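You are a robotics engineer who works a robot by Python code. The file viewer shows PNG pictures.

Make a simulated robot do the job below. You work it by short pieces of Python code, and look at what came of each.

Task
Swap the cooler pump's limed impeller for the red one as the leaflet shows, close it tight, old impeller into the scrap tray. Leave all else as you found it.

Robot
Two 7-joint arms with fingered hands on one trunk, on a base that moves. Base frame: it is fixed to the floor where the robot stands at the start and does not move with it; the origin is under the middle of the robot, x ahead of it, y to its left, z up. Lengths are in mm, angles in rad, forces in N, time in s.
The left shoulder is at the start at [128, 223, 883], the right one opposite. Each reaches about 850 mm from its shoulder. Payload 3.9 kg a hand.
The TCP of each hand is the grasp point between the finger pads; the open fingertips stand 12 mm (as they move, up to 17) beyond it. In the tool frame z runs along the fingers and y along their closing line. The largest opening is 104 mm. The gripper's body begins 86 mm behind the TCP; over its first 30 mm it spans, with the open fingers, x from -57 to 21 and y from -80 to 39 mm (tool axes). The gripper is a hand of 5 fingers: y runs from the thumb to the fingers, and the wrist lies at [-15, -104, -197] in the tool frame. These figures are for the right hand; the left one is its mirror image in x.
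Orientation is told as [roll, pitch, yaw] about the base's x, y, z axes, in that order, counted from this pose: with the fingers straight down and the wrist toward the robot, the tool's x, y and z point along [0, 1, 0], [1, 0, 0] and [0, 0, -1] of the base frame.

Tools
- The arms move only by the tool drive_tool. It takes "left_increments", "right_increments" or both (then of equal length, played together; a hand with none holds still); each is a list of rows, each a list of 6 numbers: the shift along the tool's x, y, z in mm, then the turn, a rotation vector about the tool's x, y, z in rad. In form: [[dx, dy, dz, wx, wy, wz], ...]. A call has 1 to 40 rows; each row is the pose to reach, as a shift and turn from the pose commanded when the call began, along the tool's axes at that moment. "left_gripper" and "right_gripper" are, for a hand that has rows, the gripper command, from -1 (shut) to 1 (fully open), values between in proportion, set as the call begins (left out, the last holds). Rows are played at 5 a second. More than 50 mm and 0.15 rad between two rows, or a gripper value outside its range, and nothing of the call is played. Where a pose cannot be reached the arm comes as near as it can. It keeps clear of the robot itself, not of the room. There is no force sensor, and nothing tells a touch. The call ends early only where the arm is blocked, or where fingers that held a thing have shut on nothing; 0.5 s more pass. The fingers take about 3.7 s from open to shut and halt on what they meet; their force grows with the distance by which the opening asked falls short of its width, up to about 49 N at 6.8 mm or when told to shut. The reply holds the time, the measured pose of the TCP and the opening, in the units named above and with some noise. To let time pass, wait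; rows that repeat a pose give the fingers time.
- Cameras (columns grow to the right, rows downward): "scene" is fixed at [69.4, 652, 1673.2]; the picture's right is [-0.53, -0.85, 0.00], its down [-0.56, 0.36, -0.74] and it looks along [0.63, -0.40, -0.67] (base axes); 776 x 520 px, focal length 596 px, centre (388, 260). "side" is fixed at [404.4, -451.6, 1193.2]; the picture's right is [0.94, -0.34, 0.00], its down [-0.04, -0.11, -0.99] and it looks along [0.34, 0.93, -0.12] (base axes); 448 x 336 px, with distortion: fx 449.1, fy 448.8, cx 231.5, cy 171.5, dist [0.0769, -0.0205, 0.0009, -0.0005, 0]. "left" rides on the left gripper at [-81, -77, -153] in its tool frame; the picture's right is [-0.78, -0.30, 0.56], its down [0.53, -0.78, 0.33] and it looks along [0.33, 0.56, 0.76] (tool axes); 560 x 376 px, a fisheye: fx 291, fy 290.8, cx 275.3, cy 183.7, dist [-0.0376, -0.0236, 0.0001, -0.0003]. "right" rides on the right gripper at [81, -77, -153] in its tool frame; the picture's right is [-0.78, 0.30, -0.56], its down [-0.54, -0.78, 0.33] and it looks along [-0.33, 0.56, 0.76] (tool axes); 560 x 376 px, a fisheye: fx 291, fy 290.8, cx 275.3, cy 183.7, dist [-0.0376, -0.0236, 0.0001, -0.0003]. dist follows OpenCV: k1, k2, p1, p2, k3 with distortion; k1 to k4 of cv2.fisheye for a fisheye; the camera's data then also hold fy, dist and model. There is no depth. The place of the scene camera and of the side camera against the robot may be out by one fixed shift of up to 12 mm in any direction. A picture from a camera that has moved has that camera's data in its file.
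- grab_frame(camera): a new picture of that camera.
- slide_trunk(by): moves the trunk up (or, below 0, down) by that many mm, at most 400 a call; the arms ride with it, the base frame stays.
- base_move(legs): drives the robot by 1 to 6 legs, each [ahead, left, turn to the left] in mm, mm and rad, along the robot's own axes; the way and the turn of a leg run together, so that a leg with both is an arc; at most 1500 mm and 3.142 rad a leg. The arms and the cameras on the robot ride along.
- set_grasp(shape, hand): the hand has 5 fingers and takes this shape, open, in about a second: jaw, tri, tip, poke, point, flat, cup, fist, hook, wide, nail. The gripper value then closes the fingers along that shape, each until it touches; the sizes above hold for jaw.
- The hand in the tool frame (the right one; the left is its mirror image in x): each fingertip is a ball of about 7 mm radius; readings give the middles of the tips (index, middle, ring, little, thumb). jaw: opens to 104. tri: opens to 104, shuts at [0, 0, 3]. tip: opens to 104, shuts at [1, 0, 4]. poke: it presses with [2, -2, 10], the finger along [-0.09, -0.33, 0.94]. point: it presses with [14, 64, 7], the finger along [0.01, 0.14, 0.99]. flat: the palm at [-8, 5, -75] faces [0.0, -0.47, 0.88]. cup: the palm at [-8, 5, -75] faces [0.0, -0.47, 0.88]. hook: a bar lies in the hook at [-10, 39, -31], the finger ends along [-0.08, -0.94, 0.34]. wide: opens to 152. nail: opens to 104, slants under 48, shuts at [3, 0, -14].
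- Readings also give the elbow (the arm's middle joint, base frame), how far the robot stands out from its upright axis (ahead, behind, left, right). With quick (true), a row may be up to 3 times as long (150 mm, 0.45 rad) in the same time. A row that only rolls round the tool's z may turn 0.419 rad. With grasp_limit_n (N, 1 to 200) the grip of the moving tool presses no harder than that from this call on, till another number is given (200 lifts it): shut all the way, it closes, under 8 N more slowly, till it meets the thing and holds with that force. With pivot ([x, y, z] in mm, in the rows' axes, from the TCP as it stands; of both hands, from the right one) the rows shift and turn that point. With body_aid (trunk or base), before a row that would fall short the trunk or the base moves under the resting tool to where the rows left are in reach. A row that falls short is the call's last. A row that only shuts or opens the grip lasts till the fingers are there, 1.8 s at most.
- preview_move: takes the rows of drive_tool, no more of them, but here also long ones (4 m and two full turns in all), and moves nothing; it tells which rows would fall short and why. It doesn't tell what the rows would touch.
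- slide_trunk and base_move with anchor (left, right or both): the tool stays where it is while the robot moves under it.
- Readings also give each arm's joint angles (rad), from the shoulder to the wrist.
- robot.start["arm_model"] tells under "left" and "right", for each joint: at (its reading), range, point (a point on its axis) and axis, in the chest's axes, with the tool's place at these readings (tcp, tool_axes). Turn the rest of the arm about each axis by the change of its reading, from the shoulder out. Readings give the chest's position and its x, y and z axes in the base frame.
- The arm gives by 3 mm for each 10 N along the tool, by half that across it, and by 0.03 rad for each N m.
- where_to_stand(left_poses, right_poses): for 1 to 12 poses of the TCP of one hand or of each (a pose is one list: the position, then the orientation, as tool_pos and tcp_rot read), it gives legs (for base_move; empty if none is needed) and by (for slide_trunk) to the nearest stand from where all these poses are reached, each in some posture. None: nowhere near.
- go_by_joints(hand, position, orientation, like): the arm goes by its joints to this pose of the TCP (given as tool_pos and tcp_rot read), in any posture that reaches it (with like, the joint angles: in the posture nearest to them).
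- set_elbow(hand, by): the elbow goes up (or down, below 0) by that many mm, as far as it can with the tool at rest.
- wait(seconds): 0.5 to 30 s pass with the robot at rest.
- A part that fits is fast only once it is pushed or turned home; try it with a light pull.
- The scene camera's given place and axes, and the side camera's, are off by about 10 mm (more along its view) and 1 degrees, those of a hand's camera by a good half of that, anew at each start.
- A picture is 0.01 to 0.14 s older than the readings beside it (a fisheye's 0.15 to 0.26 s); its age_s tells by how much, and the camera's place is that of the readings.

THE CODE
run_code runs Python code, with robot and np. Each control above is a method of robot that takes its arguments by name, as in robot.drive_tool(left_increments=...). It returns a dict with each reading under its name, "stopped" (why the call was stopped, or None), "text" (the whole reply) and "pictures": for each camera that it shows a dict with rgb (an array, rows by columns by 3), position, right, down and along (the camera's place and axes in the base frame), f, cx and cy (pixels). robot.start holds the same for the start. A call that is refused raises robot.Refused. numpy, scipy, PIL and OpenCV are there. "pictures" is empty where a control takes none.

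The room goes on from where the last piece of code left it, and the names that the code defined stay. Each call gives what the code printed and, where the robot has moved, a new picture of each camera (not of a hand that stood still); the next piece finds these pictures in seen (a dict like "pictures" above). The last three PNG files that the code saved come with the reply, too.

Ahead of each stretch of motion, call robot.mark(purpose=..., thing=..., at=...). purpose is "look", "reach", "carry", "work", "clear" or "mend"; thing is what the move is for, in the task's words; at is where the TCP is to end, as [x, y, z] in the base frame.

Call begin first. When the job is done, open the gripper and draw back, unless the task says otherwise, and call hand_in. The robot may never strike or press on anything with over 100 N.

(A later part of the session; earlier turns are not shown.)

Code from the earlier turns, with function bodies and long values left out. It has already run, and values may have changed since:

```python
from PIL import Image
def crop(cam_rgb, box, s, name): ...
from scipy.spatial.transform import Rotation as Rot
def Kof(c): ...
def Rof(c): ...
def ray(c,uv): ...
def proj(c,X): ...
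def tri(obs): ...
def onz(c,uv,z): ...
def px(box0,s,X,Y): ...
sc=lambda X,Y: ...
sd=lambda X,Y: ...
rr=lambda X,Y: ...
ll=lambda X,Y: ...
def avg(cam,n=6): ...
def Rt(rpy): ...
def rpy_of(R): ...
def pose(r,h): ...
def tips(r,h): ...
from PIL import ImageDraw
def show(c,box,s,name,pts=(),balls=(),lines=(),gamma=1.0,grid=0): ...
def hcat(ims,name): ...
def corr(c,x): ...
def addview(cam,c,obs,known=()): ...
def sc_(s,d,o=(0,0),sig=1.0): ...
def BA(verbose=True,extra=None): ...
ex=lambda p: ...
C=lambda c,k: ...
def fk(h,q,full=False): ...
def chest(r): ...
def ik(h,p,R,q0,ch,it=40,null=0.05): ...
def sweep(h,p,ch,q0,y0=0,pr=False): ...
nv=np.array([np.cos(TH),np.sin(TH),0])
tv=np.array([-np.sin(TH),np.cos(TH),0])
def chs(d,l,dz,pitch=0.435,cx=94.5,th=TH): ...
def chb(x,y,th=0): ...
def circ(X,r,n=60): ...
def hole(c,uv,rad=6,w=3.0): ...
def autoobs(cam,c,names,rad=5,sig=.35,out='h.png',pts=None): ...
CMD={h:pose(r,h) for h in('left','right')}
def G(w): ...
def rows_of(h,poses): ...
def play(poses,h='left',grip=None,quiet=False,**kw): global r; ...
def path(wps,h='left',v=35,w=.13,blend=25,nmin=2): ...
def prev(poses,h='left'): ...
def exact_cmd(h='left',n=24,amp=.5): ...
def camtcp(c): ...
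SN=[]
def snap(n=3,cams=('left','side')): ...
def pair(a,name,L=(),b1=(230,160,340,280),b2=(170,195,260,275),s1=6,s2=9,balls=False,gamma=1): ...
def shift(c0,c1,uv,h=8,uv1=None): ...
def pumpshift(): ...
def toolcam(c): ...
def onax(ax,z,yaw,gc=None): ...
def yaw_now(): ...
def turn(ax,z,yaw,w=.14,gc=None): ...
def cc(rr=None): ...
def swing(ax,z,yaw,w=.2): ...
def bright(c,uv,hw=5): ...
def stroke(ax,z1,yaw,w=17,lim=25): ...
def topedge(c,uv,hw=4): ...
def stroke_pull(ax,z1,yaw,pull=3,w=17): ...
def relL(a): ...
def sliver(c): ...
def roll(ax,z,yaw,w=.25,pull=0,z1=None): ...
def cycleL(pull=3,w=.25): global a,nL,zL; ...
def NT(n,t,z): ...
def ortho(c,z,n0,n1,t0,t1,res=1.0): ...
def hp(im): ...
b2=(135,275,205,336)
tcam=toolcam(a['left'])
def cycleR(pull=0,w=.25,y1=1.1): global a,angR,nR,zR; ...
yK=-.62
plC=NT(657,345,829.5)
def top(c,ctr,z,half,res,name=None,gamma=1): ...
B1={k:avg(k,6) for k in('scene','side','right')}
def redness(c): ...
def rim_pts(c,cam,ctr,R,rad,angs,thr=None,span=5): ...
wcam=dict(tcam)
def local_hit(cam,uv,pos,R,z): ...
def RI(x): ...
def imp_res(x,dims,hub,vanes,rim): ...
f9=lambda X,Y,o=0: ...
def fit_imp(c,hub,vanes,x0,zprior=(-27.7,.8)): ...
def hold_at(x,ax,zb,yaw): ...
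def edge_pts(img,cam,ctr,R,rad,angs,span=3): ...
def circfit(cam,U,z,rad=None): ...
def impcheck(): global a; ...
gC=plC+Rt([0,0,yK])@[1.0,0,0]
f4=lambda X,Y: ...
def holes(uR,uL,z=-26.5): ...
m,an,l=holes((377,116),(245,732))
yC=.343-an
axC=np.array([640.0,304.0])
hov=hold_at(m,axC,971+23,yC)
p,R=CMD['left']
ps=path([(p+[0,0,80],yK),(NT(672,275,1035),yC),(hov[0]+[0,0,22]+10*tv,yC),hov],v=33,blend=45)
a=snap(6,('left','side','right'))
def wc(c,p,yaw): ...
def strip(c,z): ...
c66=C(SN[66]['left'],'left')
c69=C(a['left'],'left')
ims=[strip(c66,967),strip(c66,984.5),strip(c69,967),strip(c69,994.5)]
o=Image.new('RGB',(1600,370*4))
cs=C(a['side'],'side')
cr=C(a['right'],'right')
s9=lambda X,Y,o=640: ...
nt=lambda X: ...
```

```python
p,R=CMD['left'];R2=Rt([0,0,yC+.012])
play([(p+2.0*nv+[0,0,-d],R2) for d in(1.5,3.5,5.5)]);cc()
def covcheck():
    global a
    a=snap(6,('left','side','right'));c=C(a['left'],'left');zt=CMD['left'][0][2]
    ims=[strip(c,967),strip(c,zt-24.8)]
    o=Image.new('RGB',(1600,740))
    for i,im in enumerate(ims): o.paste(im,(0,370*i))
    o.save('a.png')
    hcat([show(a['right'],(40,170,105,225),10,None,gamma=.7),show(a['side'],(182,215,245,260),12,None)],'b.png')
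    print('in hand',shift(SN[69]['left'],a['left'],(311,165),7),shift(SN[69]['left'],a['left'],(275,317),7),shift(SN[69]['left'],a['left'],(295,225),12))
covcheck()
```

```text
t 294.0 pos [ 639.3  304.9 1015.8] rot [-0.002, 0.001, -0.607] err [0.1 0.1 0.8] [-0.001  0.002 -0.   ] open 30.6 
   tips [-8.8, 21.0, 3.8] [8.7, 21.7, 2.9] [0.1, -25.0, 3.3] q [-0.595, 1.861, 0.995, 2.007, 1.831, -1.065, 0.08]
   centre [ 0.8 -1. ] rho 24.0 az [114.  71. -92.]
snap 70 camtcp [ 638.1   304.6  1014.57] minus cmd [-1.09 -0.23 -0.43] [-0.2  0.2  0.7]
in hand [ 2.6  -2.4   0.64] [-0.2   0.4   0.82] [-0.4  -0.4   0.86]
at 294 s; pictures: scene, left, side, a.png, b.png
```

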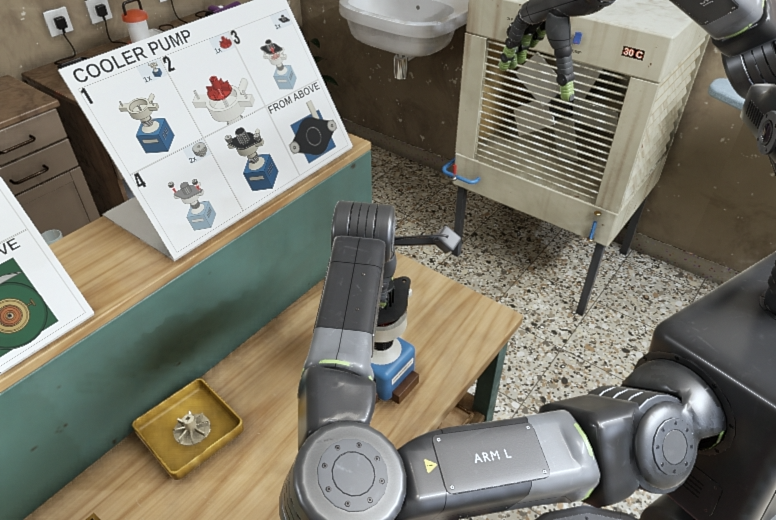

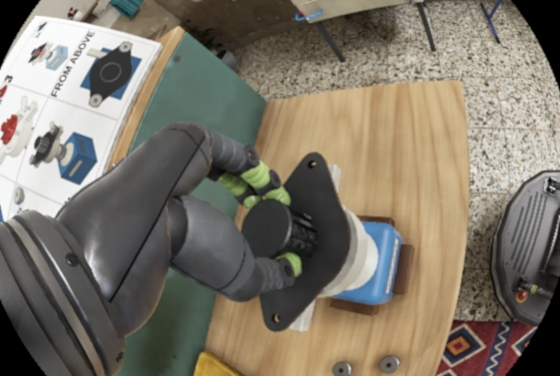

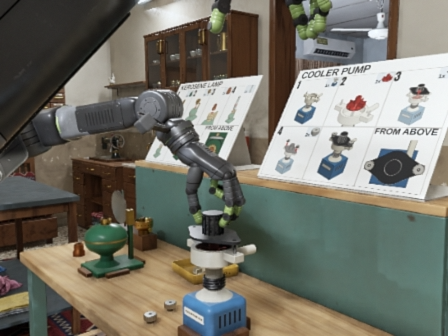

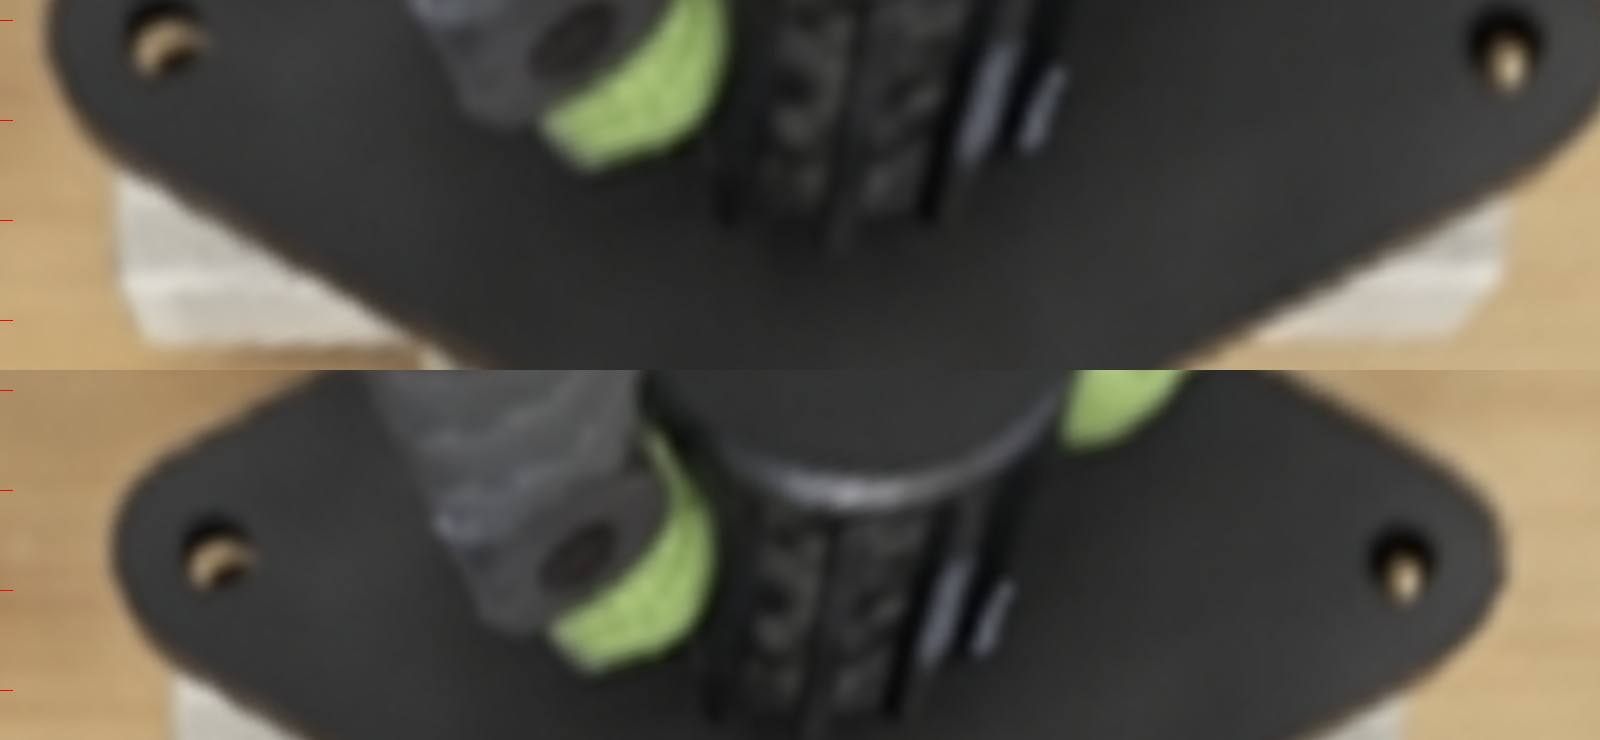

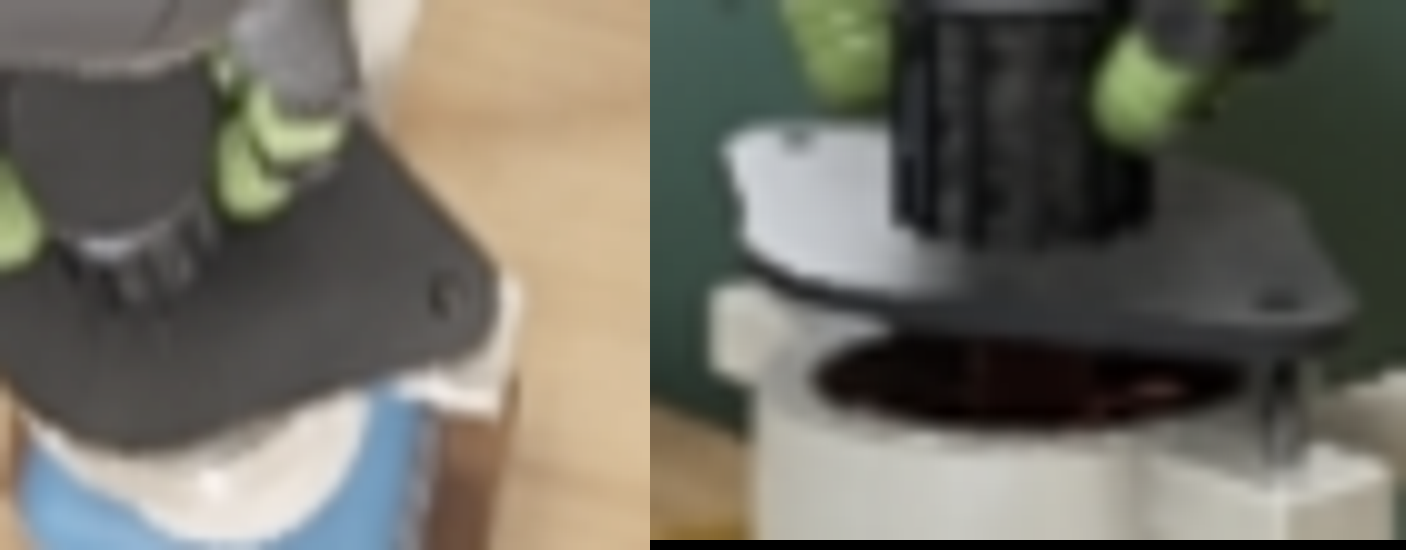

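```python
robot.mark(purpose='work',thing='pump cover',at=[640,305,996])
p,R=CMD['left'];R2=Rt([0,0,yC+.018])
play([(p+1.3*nv+[0,0,-d],R2) for d in(.3,1.8,3.8,6)]);cc()
covcheck()
```

```text
t 295.3 pos [ 639.   302.9 1008.9] rot [-0.002, 0.001, -0.606] err [-1.4 -2.4 -0.1] [-0.001  0.002 -0.005] open 30.2 
   tips [-8.8, 21.0, 3.8] [8.7, 21.7, 2.9] [-0.1, -23.8, 2.7] q [-0.602, 1.859, 0.986, 2.011, 1.82, -1.049, 0.082]
   centre [ 0.8 -0.4] rho 23.4 az [114.  70. -92.]
snap 71 camtcp [ 638.71  303.06 1008.73] minus cmd [-1.71 -2.2  -0.27] [-2.1  1.1 -7.4]
in hand [ 1.2  -1.5   0.72] [-1.1  -0.1   0.82] [-0.2  -0.5   0.97]
at 295 s; pictures: scene, left, side, a.png, b.png
```

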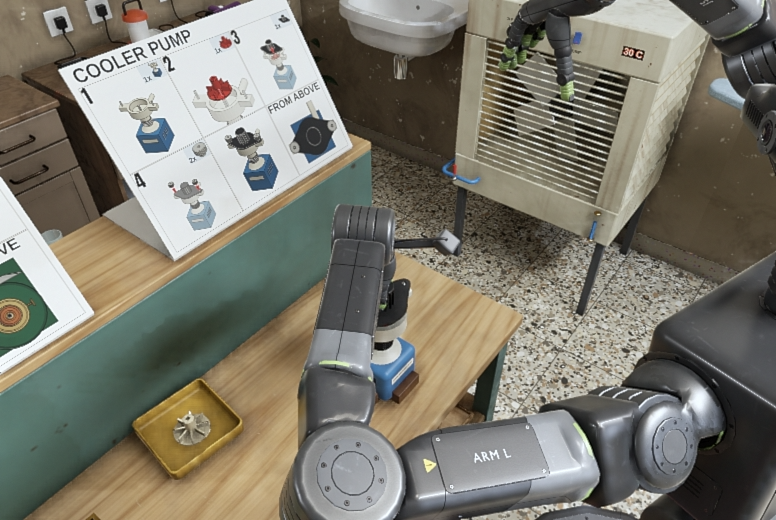

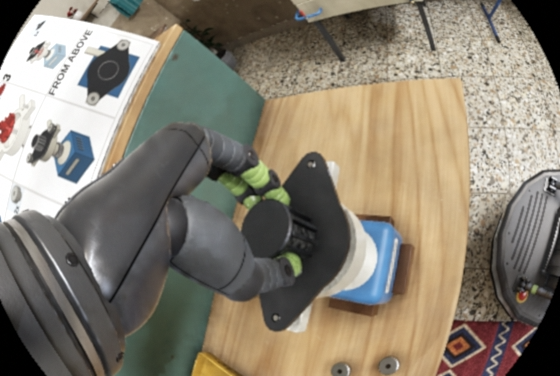

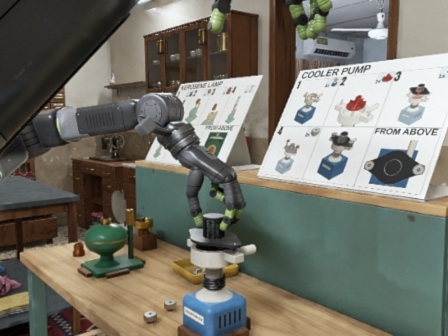

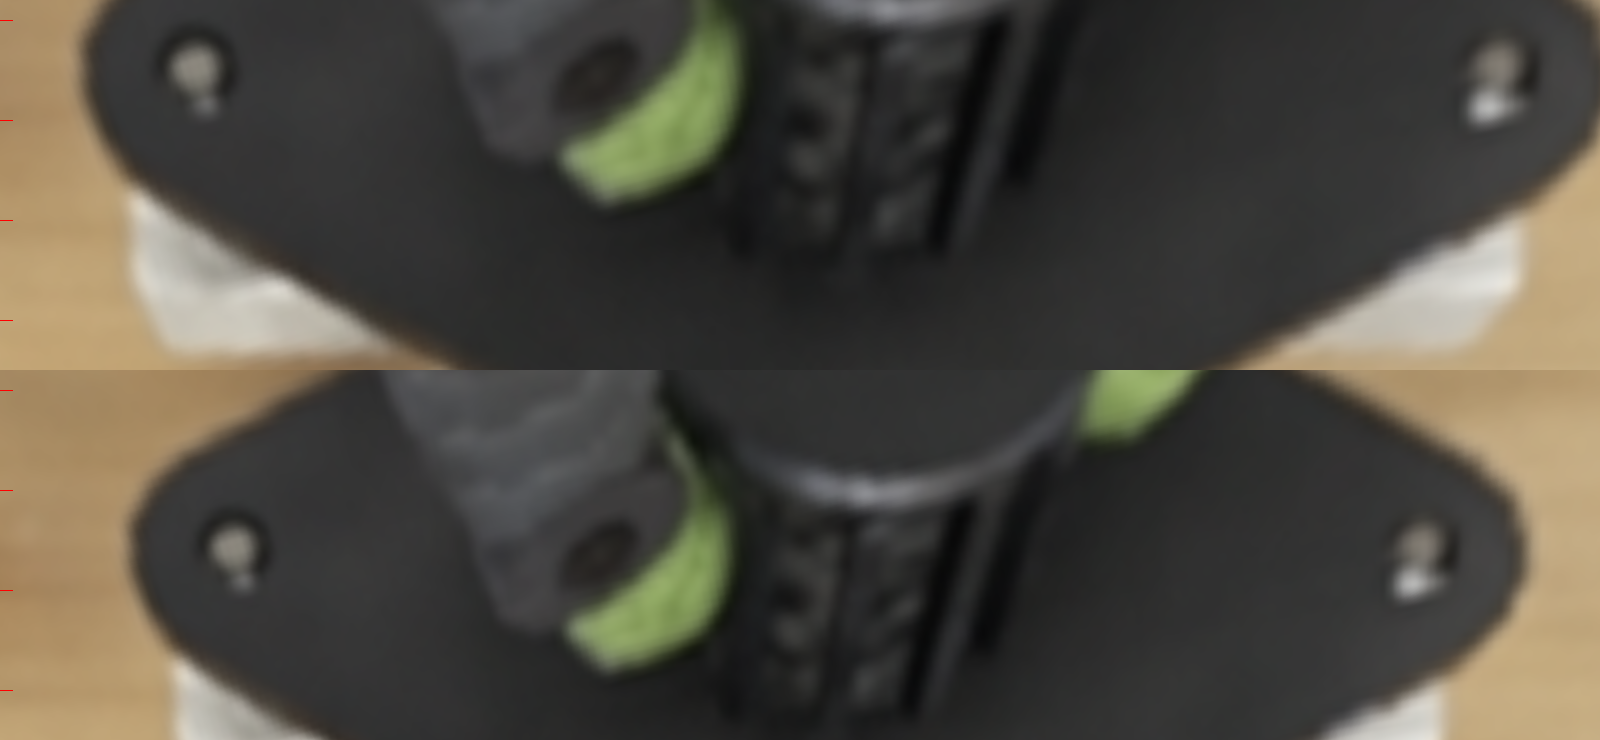

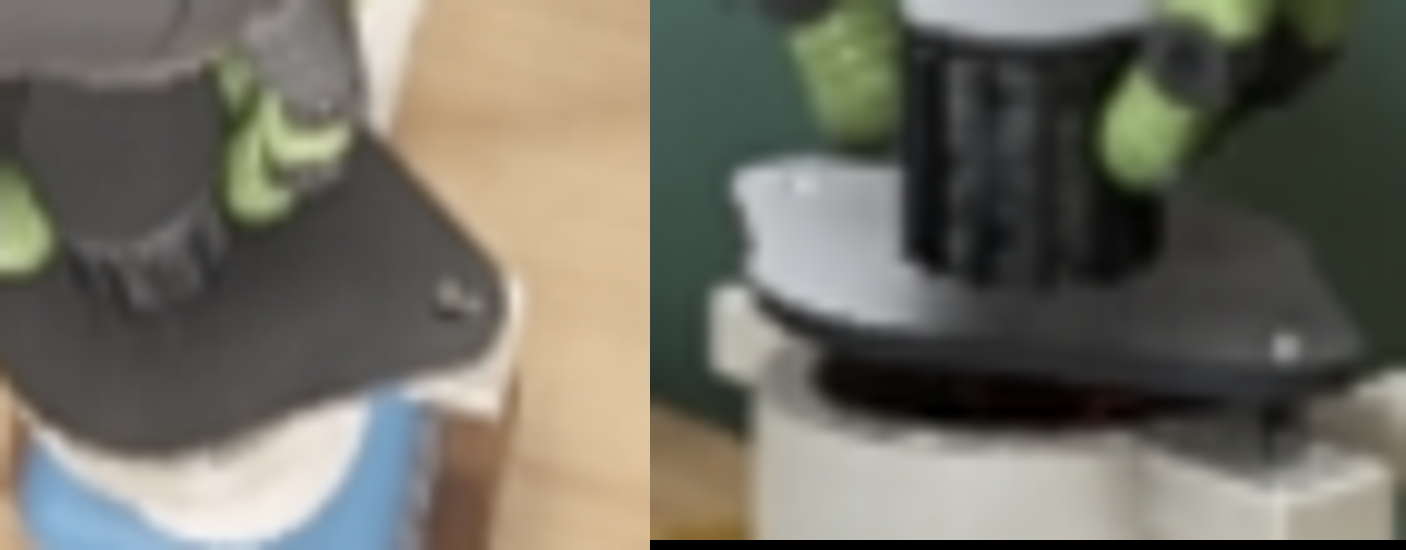

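```python
p,R=CMD['left']
play([(p-.7*nv+[0,0,-d],R) for d in(3,7,10.5,13,14.5)]);cc()
a=snap(4);pair(a,'a.png',b1=(215,135,375,345),s1=4)
print(shift(SN[48]['side'],a['side'],(213,222),6),shift(SN[48]['side'],a['side'],(234,252),6),shift(SN[48]['side'],a['side'],(192,241),6))
```

```text
t 296.7 pos [639.2 304.9 996.6] rot [0.0, -0.004, -0.606] err [-0.6 -0.1  2.1] [-0.002 -0.003 -0.005] open 30.9 
   tips [-8.8, 21.0, 3.8] [8.7, 21.7, 2.9] [-0.1, -24.0, 1.4] q [-0.62, 1.848, 0.965, 2.028, 1.792, -1.016, 0.087]
   centre [ 0.8 -0.5] rho 23.5 az [114.  70. -92.]
snap 72 camtcp [639.6  302.38 995.45] minus cmd [-0.15 -2.64  0.95] [-0.7 -2.3 -6.5]
[0.1 0.1 1. ] [0.   0.   0.99] [0.   0.   0.99]
at 297 s; pictures: scene, left, side, a.png
```

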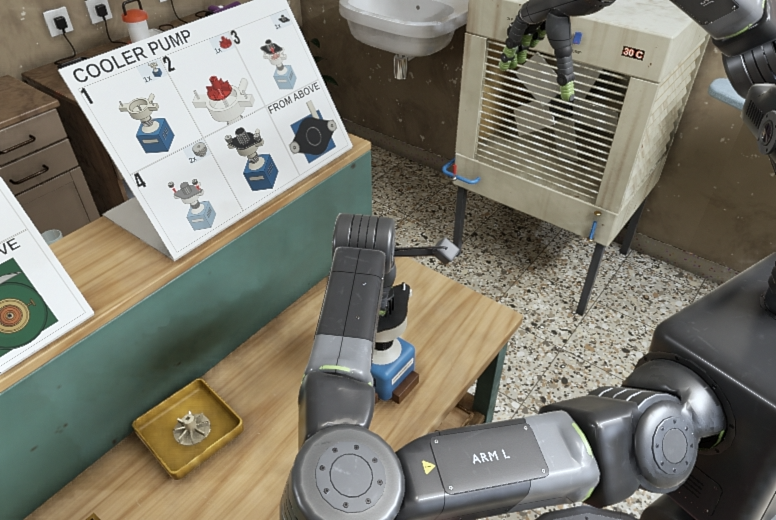

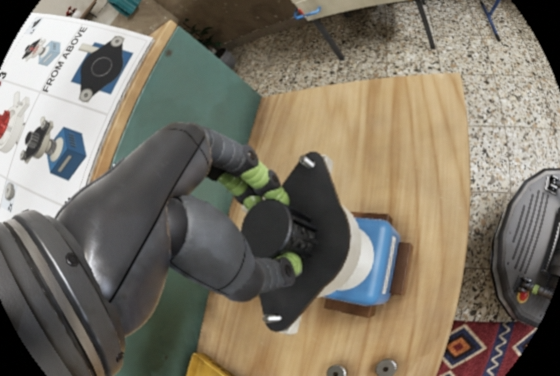

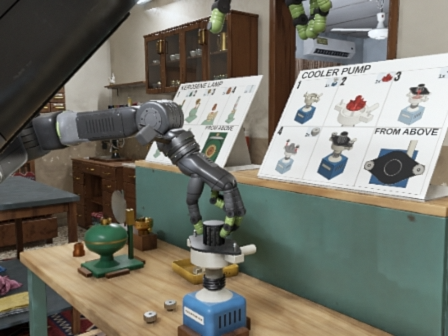

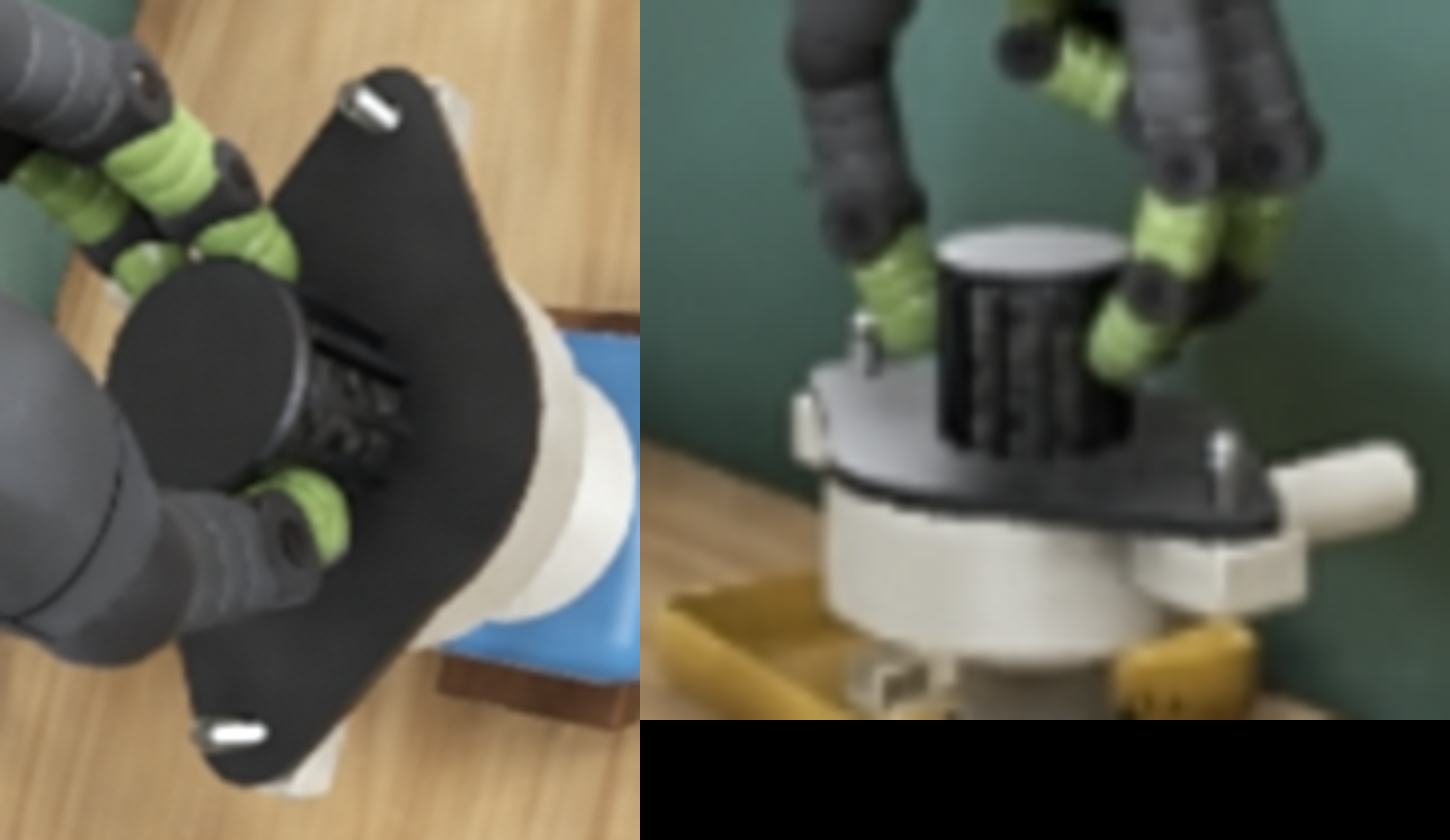

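```python
p,R=CMD['left']
robot.mark(purpose='clear',thing='pump cover',at=[640,305,1028])
play([CMD['left']]+[(np.r_[p[:2],z],R) for z in(1003,1016,1028)],grip=G(44))
aCov=snap(4,('left','side','right'))
f6=lambda X,Y:px((230,160),6,X,Y)
REF=onz(tcam,f6(258,428),-2.3)
gNL=SN[26]['cmd'][0]+Rt([0,0,0])@(onz(tcam,f6(268,406),-5)-REF);gNL[2]=815.8
gNR=SN[46]['cmd'][0]+Rt([0,0,0])@(onz(tcam,f6(250,440),-3.7)-REF);gNR[2]=815.8
print(gNL,gNR)
robot.mark(purpose='reach',thing='left cover nut',at=list(map(float,gNL)))
ps=path([(NT(703,110,1038),-.5),(NT(700,210,1005),-.25),(gNL+[0,0,70],0),(gNL+[0,0,14],0)],v=36,blend=40)+[(gNL+[0,0,d],Rt([0,0,0])) for d in(5,0)]
print(np.array([[p@nv,p@tv,p[2]] for p,_ in ps]).round())
play(ps,grip=G(36))
a=snap();pair(a,'a.png',b2=b2,s2=12)
print(onz(tcam,hole(a['left'],f6(258,428),7,4),-2.3)-REF)
```

```text
t 298.7 pos [ 641.3  304.1 1029.1] rot [-0.002, -0.002, -0.606] err [ 1.5 -0.9  1.1] [-0.003 -0.001 -0.005] open 45.0 
   tips [-8.6, 29.0, 4.4] [9.3, 28.6, 4.6] [0.3, -30.9, 2.2] q [-0.564, 1.878, 0.991, 1.986, 1.861, -1.084, 0.077]
snap 73 camtcp [ 638.73  302.55 1028.13] minus cmd [-1.02 -2.48  0.13] [-0.7 -1.2 -6.8]
[586.318 438.017 815.8  ] [538.468 396.633 815.8  ]
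[[ 704.   85. 1031.]
 [ 703.  105. 1034.]
 [ 702.  140. 1028.]
 [ 701.  175. 1016.]
 [ 700.  200.  999.]
 [ 700.  212.  971.]
 [ 699.  214.  937.]
 [ 699.  216.  899.]
 [ 699.  217.  865.]
 [ 699.  217.  842.]
 [ 699.  217.  830.]
 [ 699.  217.  821.]
 [ 699.  217.  816.]]
t 301.8 pos [585.4 438.1 815.8] rot [0.004, -0.004, -0.003] err [-0.9  0.1  0. ] [ 0.004 -0.004 -0.003] open 35.2 
   tips [-7.7, 24.8, 4.3] [9.3, 24.9, 3.6] [-0.2, -26.3, 3.8] q [-0.639, 1.309, 0.618, 2.161, 1.018, -0.969, 0.52]
snap 74 camtcp [586.46 436.41 814.86] minus cmd [ 0.14 -1.61 -0.94] [ 4.3 -2.7 -3.1]
[0.362 0.309 0.   ]
at 302 s; pictures: scene, left, side, a.png
```

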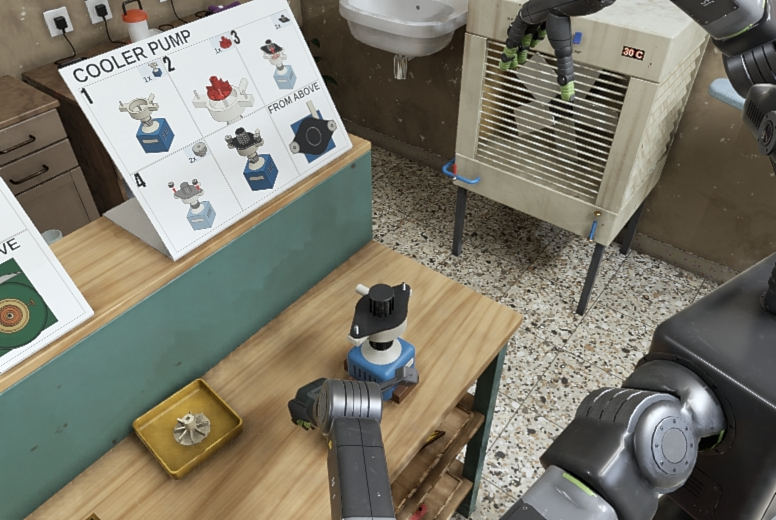

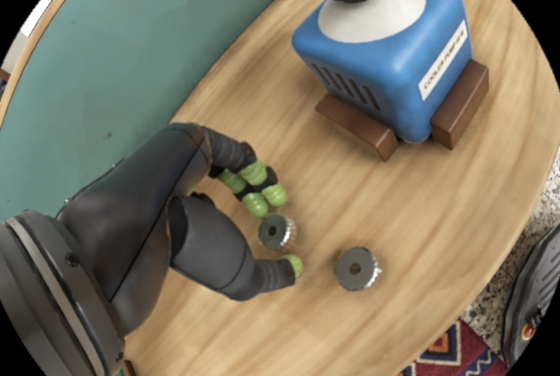

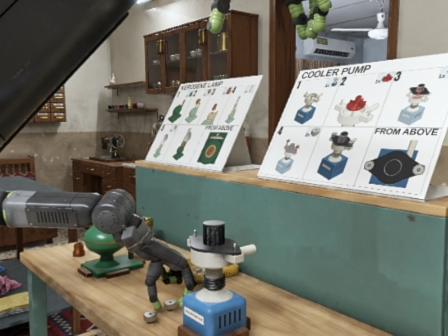

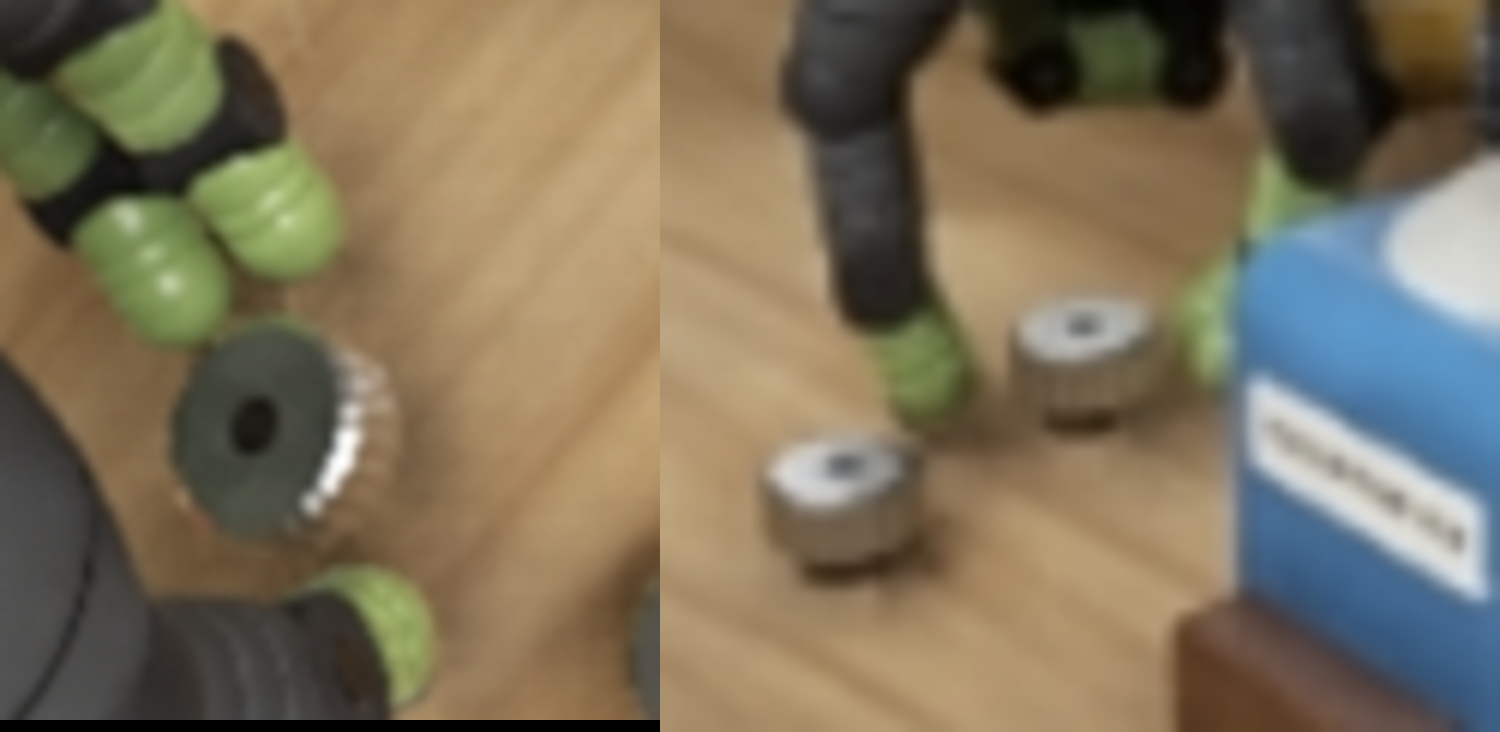

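```python
aN0=a
play([CMD['left']],grip=G(16.5),grasp_limit_n=20);cc()
a=snap(4);pair(a,'a.png',b2=b2,s2=12)
hcat([show(s['left'],(250,207,302,257),14,None,gamma=.6) for s in(aN0,a)],'b.png')
```

```text
t 303.3 pos [585.4 438.1 815.8] rot [0.004, -0.004, -0.003] err [-0.9  0.1  0. ] [ 0.004 -0.004 -0.003] open 19.3 
   tips [-8.8, 16.0, 2.9] [9.5, 17.0, 3.3] [-1.0, -15.6, 1.6] q [-0.639, 1.309, 0.618, 2.161, 1.018, -0.969, 0.52]
   centre [1.2 1.7] rho 17.4 az [125.  61. -97.]
snap 75 camtcp [586.46 436.38 814.84] minus cmd [ 0.14 -1.63 -0.96] [ 4.  -2.7 -2.9]
at 303 s; pictures: scene, left, side, a.png, b.png
```

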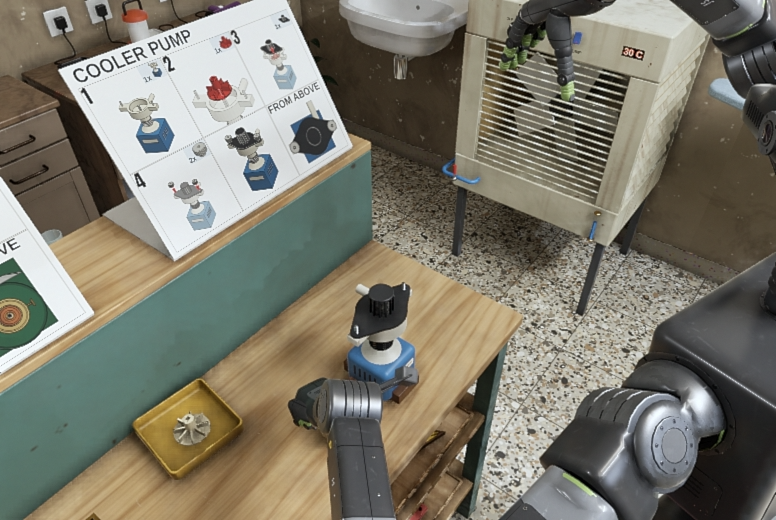

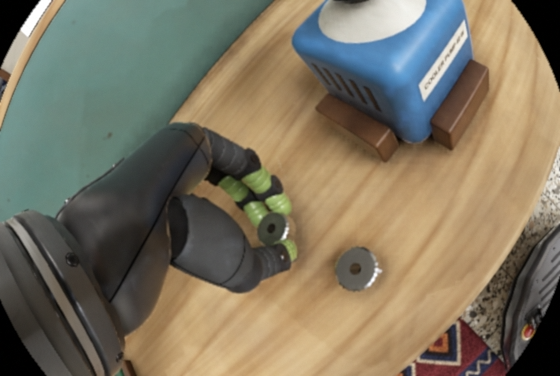

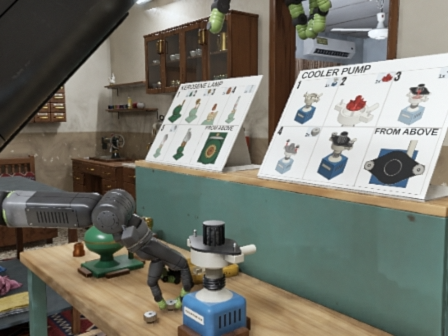

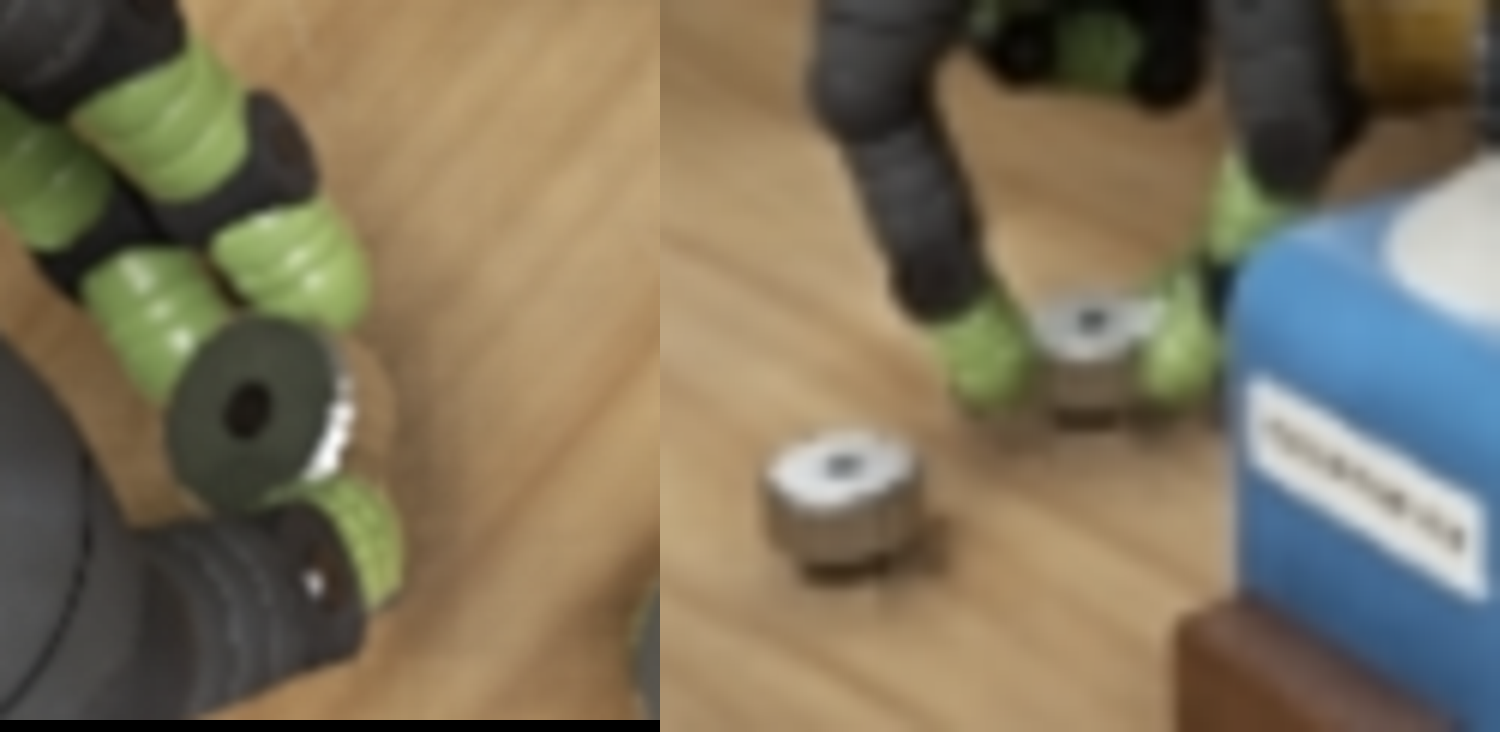

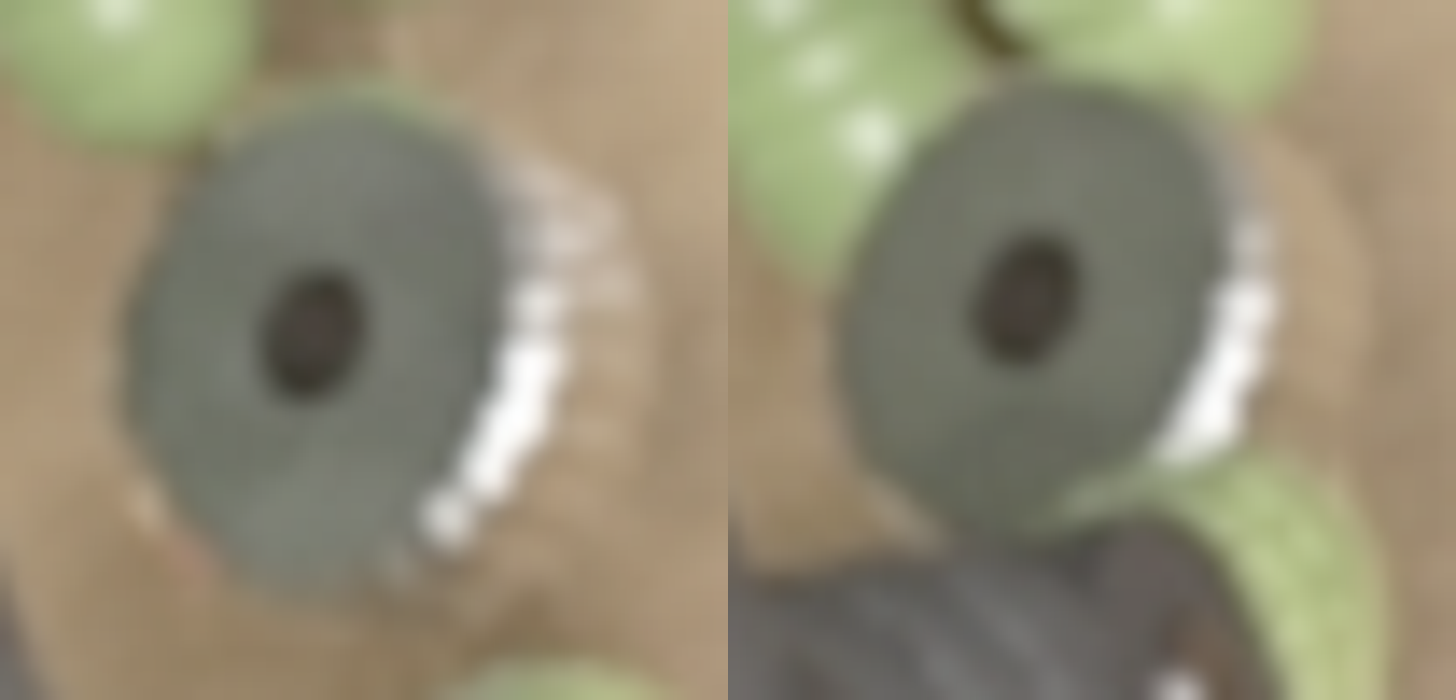

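```python
xN=onz(wcam,hole(a['left'],f6(248,410),7,4),3.5);print(xN)
stL=np.array([620.7,361.0]);yN=.3
hov=hold_at(xN,stL,984.5+18+5,yN)
robot.mark(purpose='carry',thing='left cover nut',at=[float(hov[0][0]),float(hov[0][1]),989.5])
p,R=CMD['left']
ps=path([(p+[0,0,60],0),(NT(700,205,1020),.2),(hov[0]+[0,0,22]+6*tv,yN),hov],v=33,blend=35)
print(np.array([[p@nv,p@tv,p[2]] for p,_ in ps]).round())
play(ps);cc()
def nutview(bs,br):
    global a
    a=snap(6,('left','side','right'))
    hcat([show(a['left'],(250,205,320,260),12,None,gamma=.6),show(a['side'],bs,16,None,gamma=.7)],'a.png')
    hcat([show(a['right'],br,14,None,gamma=.7),show(B1['right'],br,14,None)],'b.png')
nutview((175,205,215,247),(8,158,48,198))
```

```text
[3.484 0.003 3.5  ]
[[ 699.  217.  827.]
 [ 699.  217.  849.]
 [ 699.  216.  881.]
 [ 699.  214.  914.]
 [ 700.  211.  946.]
 [ 700.  208.  979.]
 [ 700.  201. 1007.]
 [ 701.  181. 1021.]
 [ 702.  146. 1023.]
 [ 702.  136. 1015.]
 [ 702.  133. 1004.]]
t 306.1 pos [ 617.   359.8 1004.8] rot [-0.001, -0.005, 0.296] err [-0.4 -0.2  0.8] [ 0.001 -0.005 -0.004] open 20.3 
   tips [-7.3, 14.6, 3.1] [8.7, 16.3, 2.8] [0.3, -16.1, 2.4] q [-0.522, 1.798, 0.976, 2.232, 1.321, -1.431, 1.147]
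   centre [2.3 0.7] rho 16.9 az [125.  68. -97.]
snap 76 camtcp [ 616.01  359.16 1003.64] minus cmd [-1.37 -0.81 -0.36] [ 1.6 -3.7 -8.2]
at 306 s; pictures: scene, left, side, a.png, b.png
```

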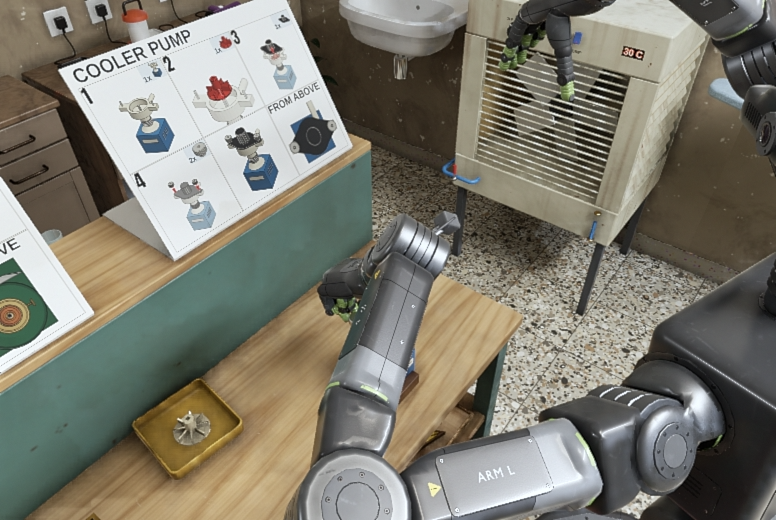

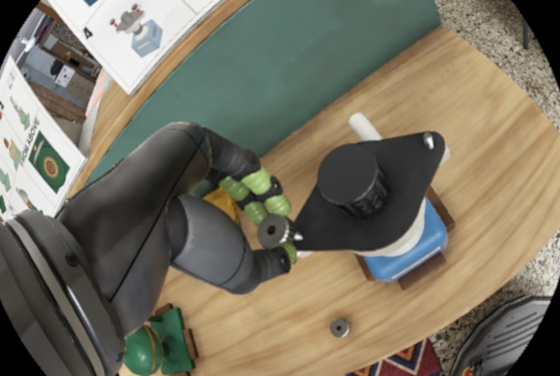

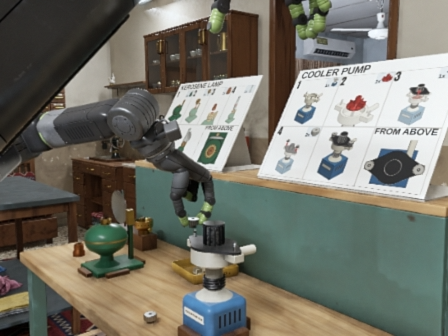

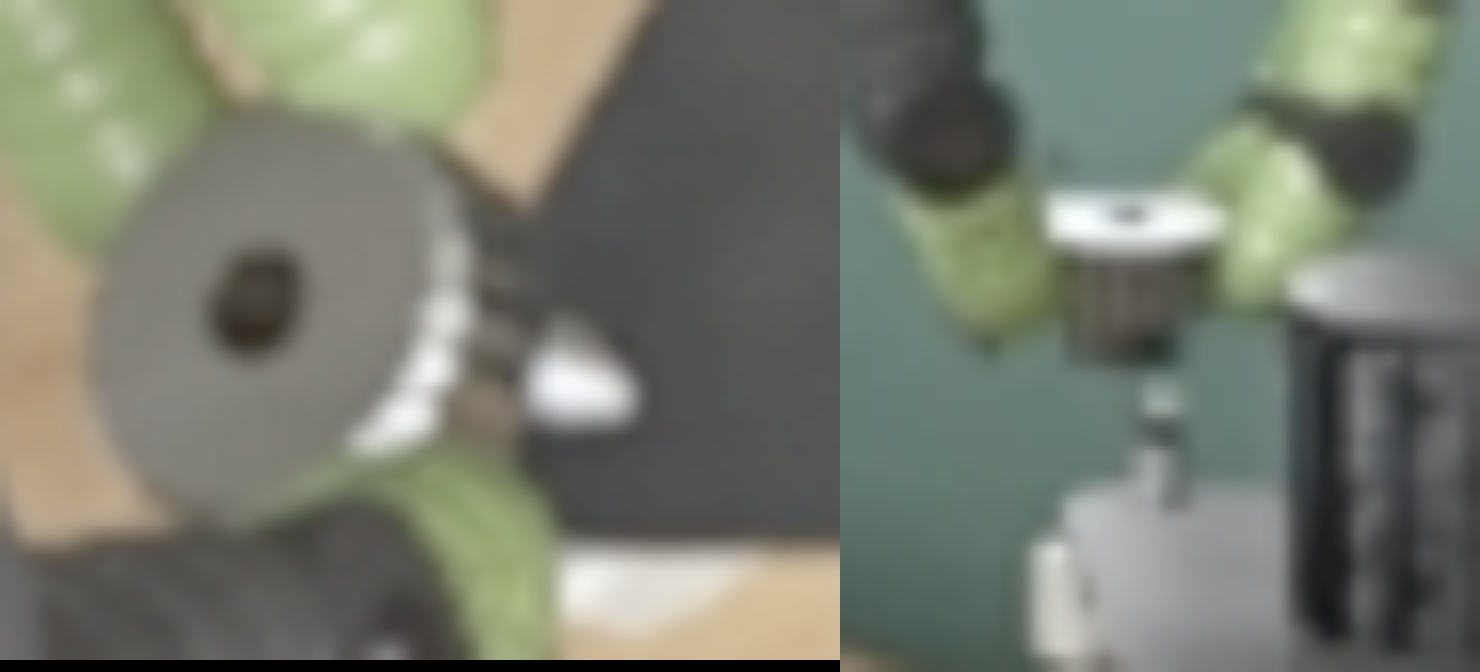

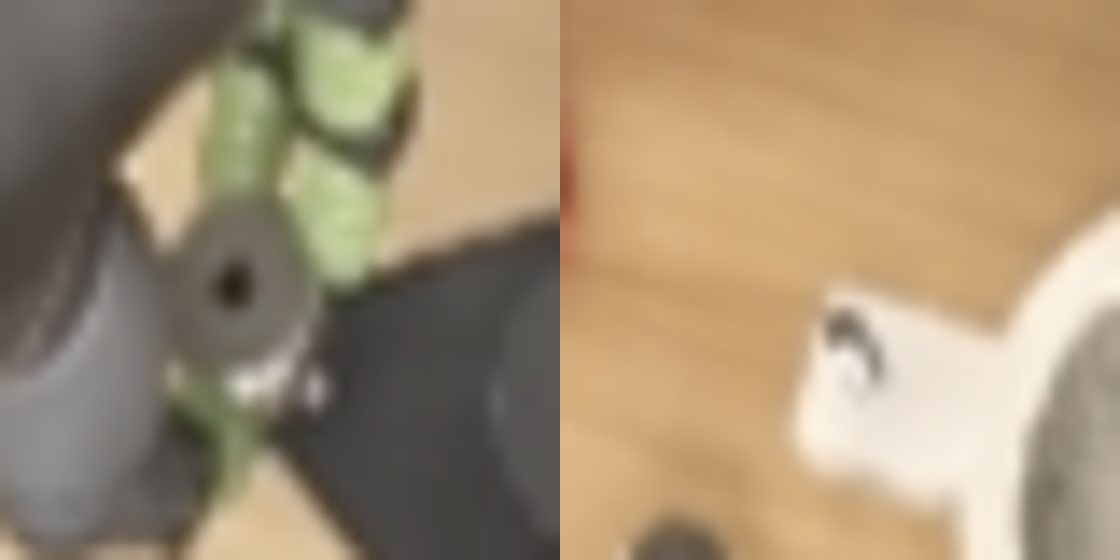

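```python
def nutoff(bs,hl,hs,bl,bsd):
    cl=C(a['left'],'left');cs=C(a['side'],'side');l=lambda u:px((250,205),12,*u);s=lambda u:px(bs[:2],16,u[0]-840,u[1])
    H,e1=tri([(cl,l(hl)),(cs,s(hs))]);B_,e2=tri([(cl,l(bl)),(cs,s(bsd))])
    print('hole',H,e1,'stud foot',B_,e2);print('stud-hole',B_-H,'hand cam only',onz(cl,l(bl),B_[2])-onz(cl,l(hl),H[2]))
    return B_-H
bsL=(175,205,215,247)
d=nutoff(bsL,(255,299),(1129,213),(595,378),(1160,503))
```

```text
hole [ 617.541  360.811 1006.691] [0.725 0.725] stud foot [620.352 359.235 971.887] [0.575 0.575]
stud-hole [  2.811  -1.575 -34.804] hand cam only [  2.645  -1.599 -34.804]
at 306 s; pictures: none, as the robot has not moved
```

```python
p,R=CMD['left']
play([(p+[2,-.8,-.8],R),(p+[3.5,-1.4,-2],R)]);cc()
nutview(bsL,(8,158,48,198))
```

```text
t 306.7 pos [ 620.3  359.6 1001.4] rot [-0.001, -0.003, 0.294] err [-0.6  1.  -0.6] [-0.    -0.003 -0.006] open 20.3 
   tips [-7.3, 14.6, 3.1] [8.7, 16.3, 2.8] [0.3, -16.1, 2.4] q [-0.531, 1.81, 0.97, 2.224, 1.318, -1.419, 1.152]
   centre [2.3 0.7] rho 16.9 az [125.  68. -97.]
snap 77 camtcp [ 619.2   357.02 1001.54] minus cmd [-1.67 -1.55 -0.46] [ 1.9 -3.1 -8. ]
at 307 s; pictures: scene, left, side, a.png, b.png
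```

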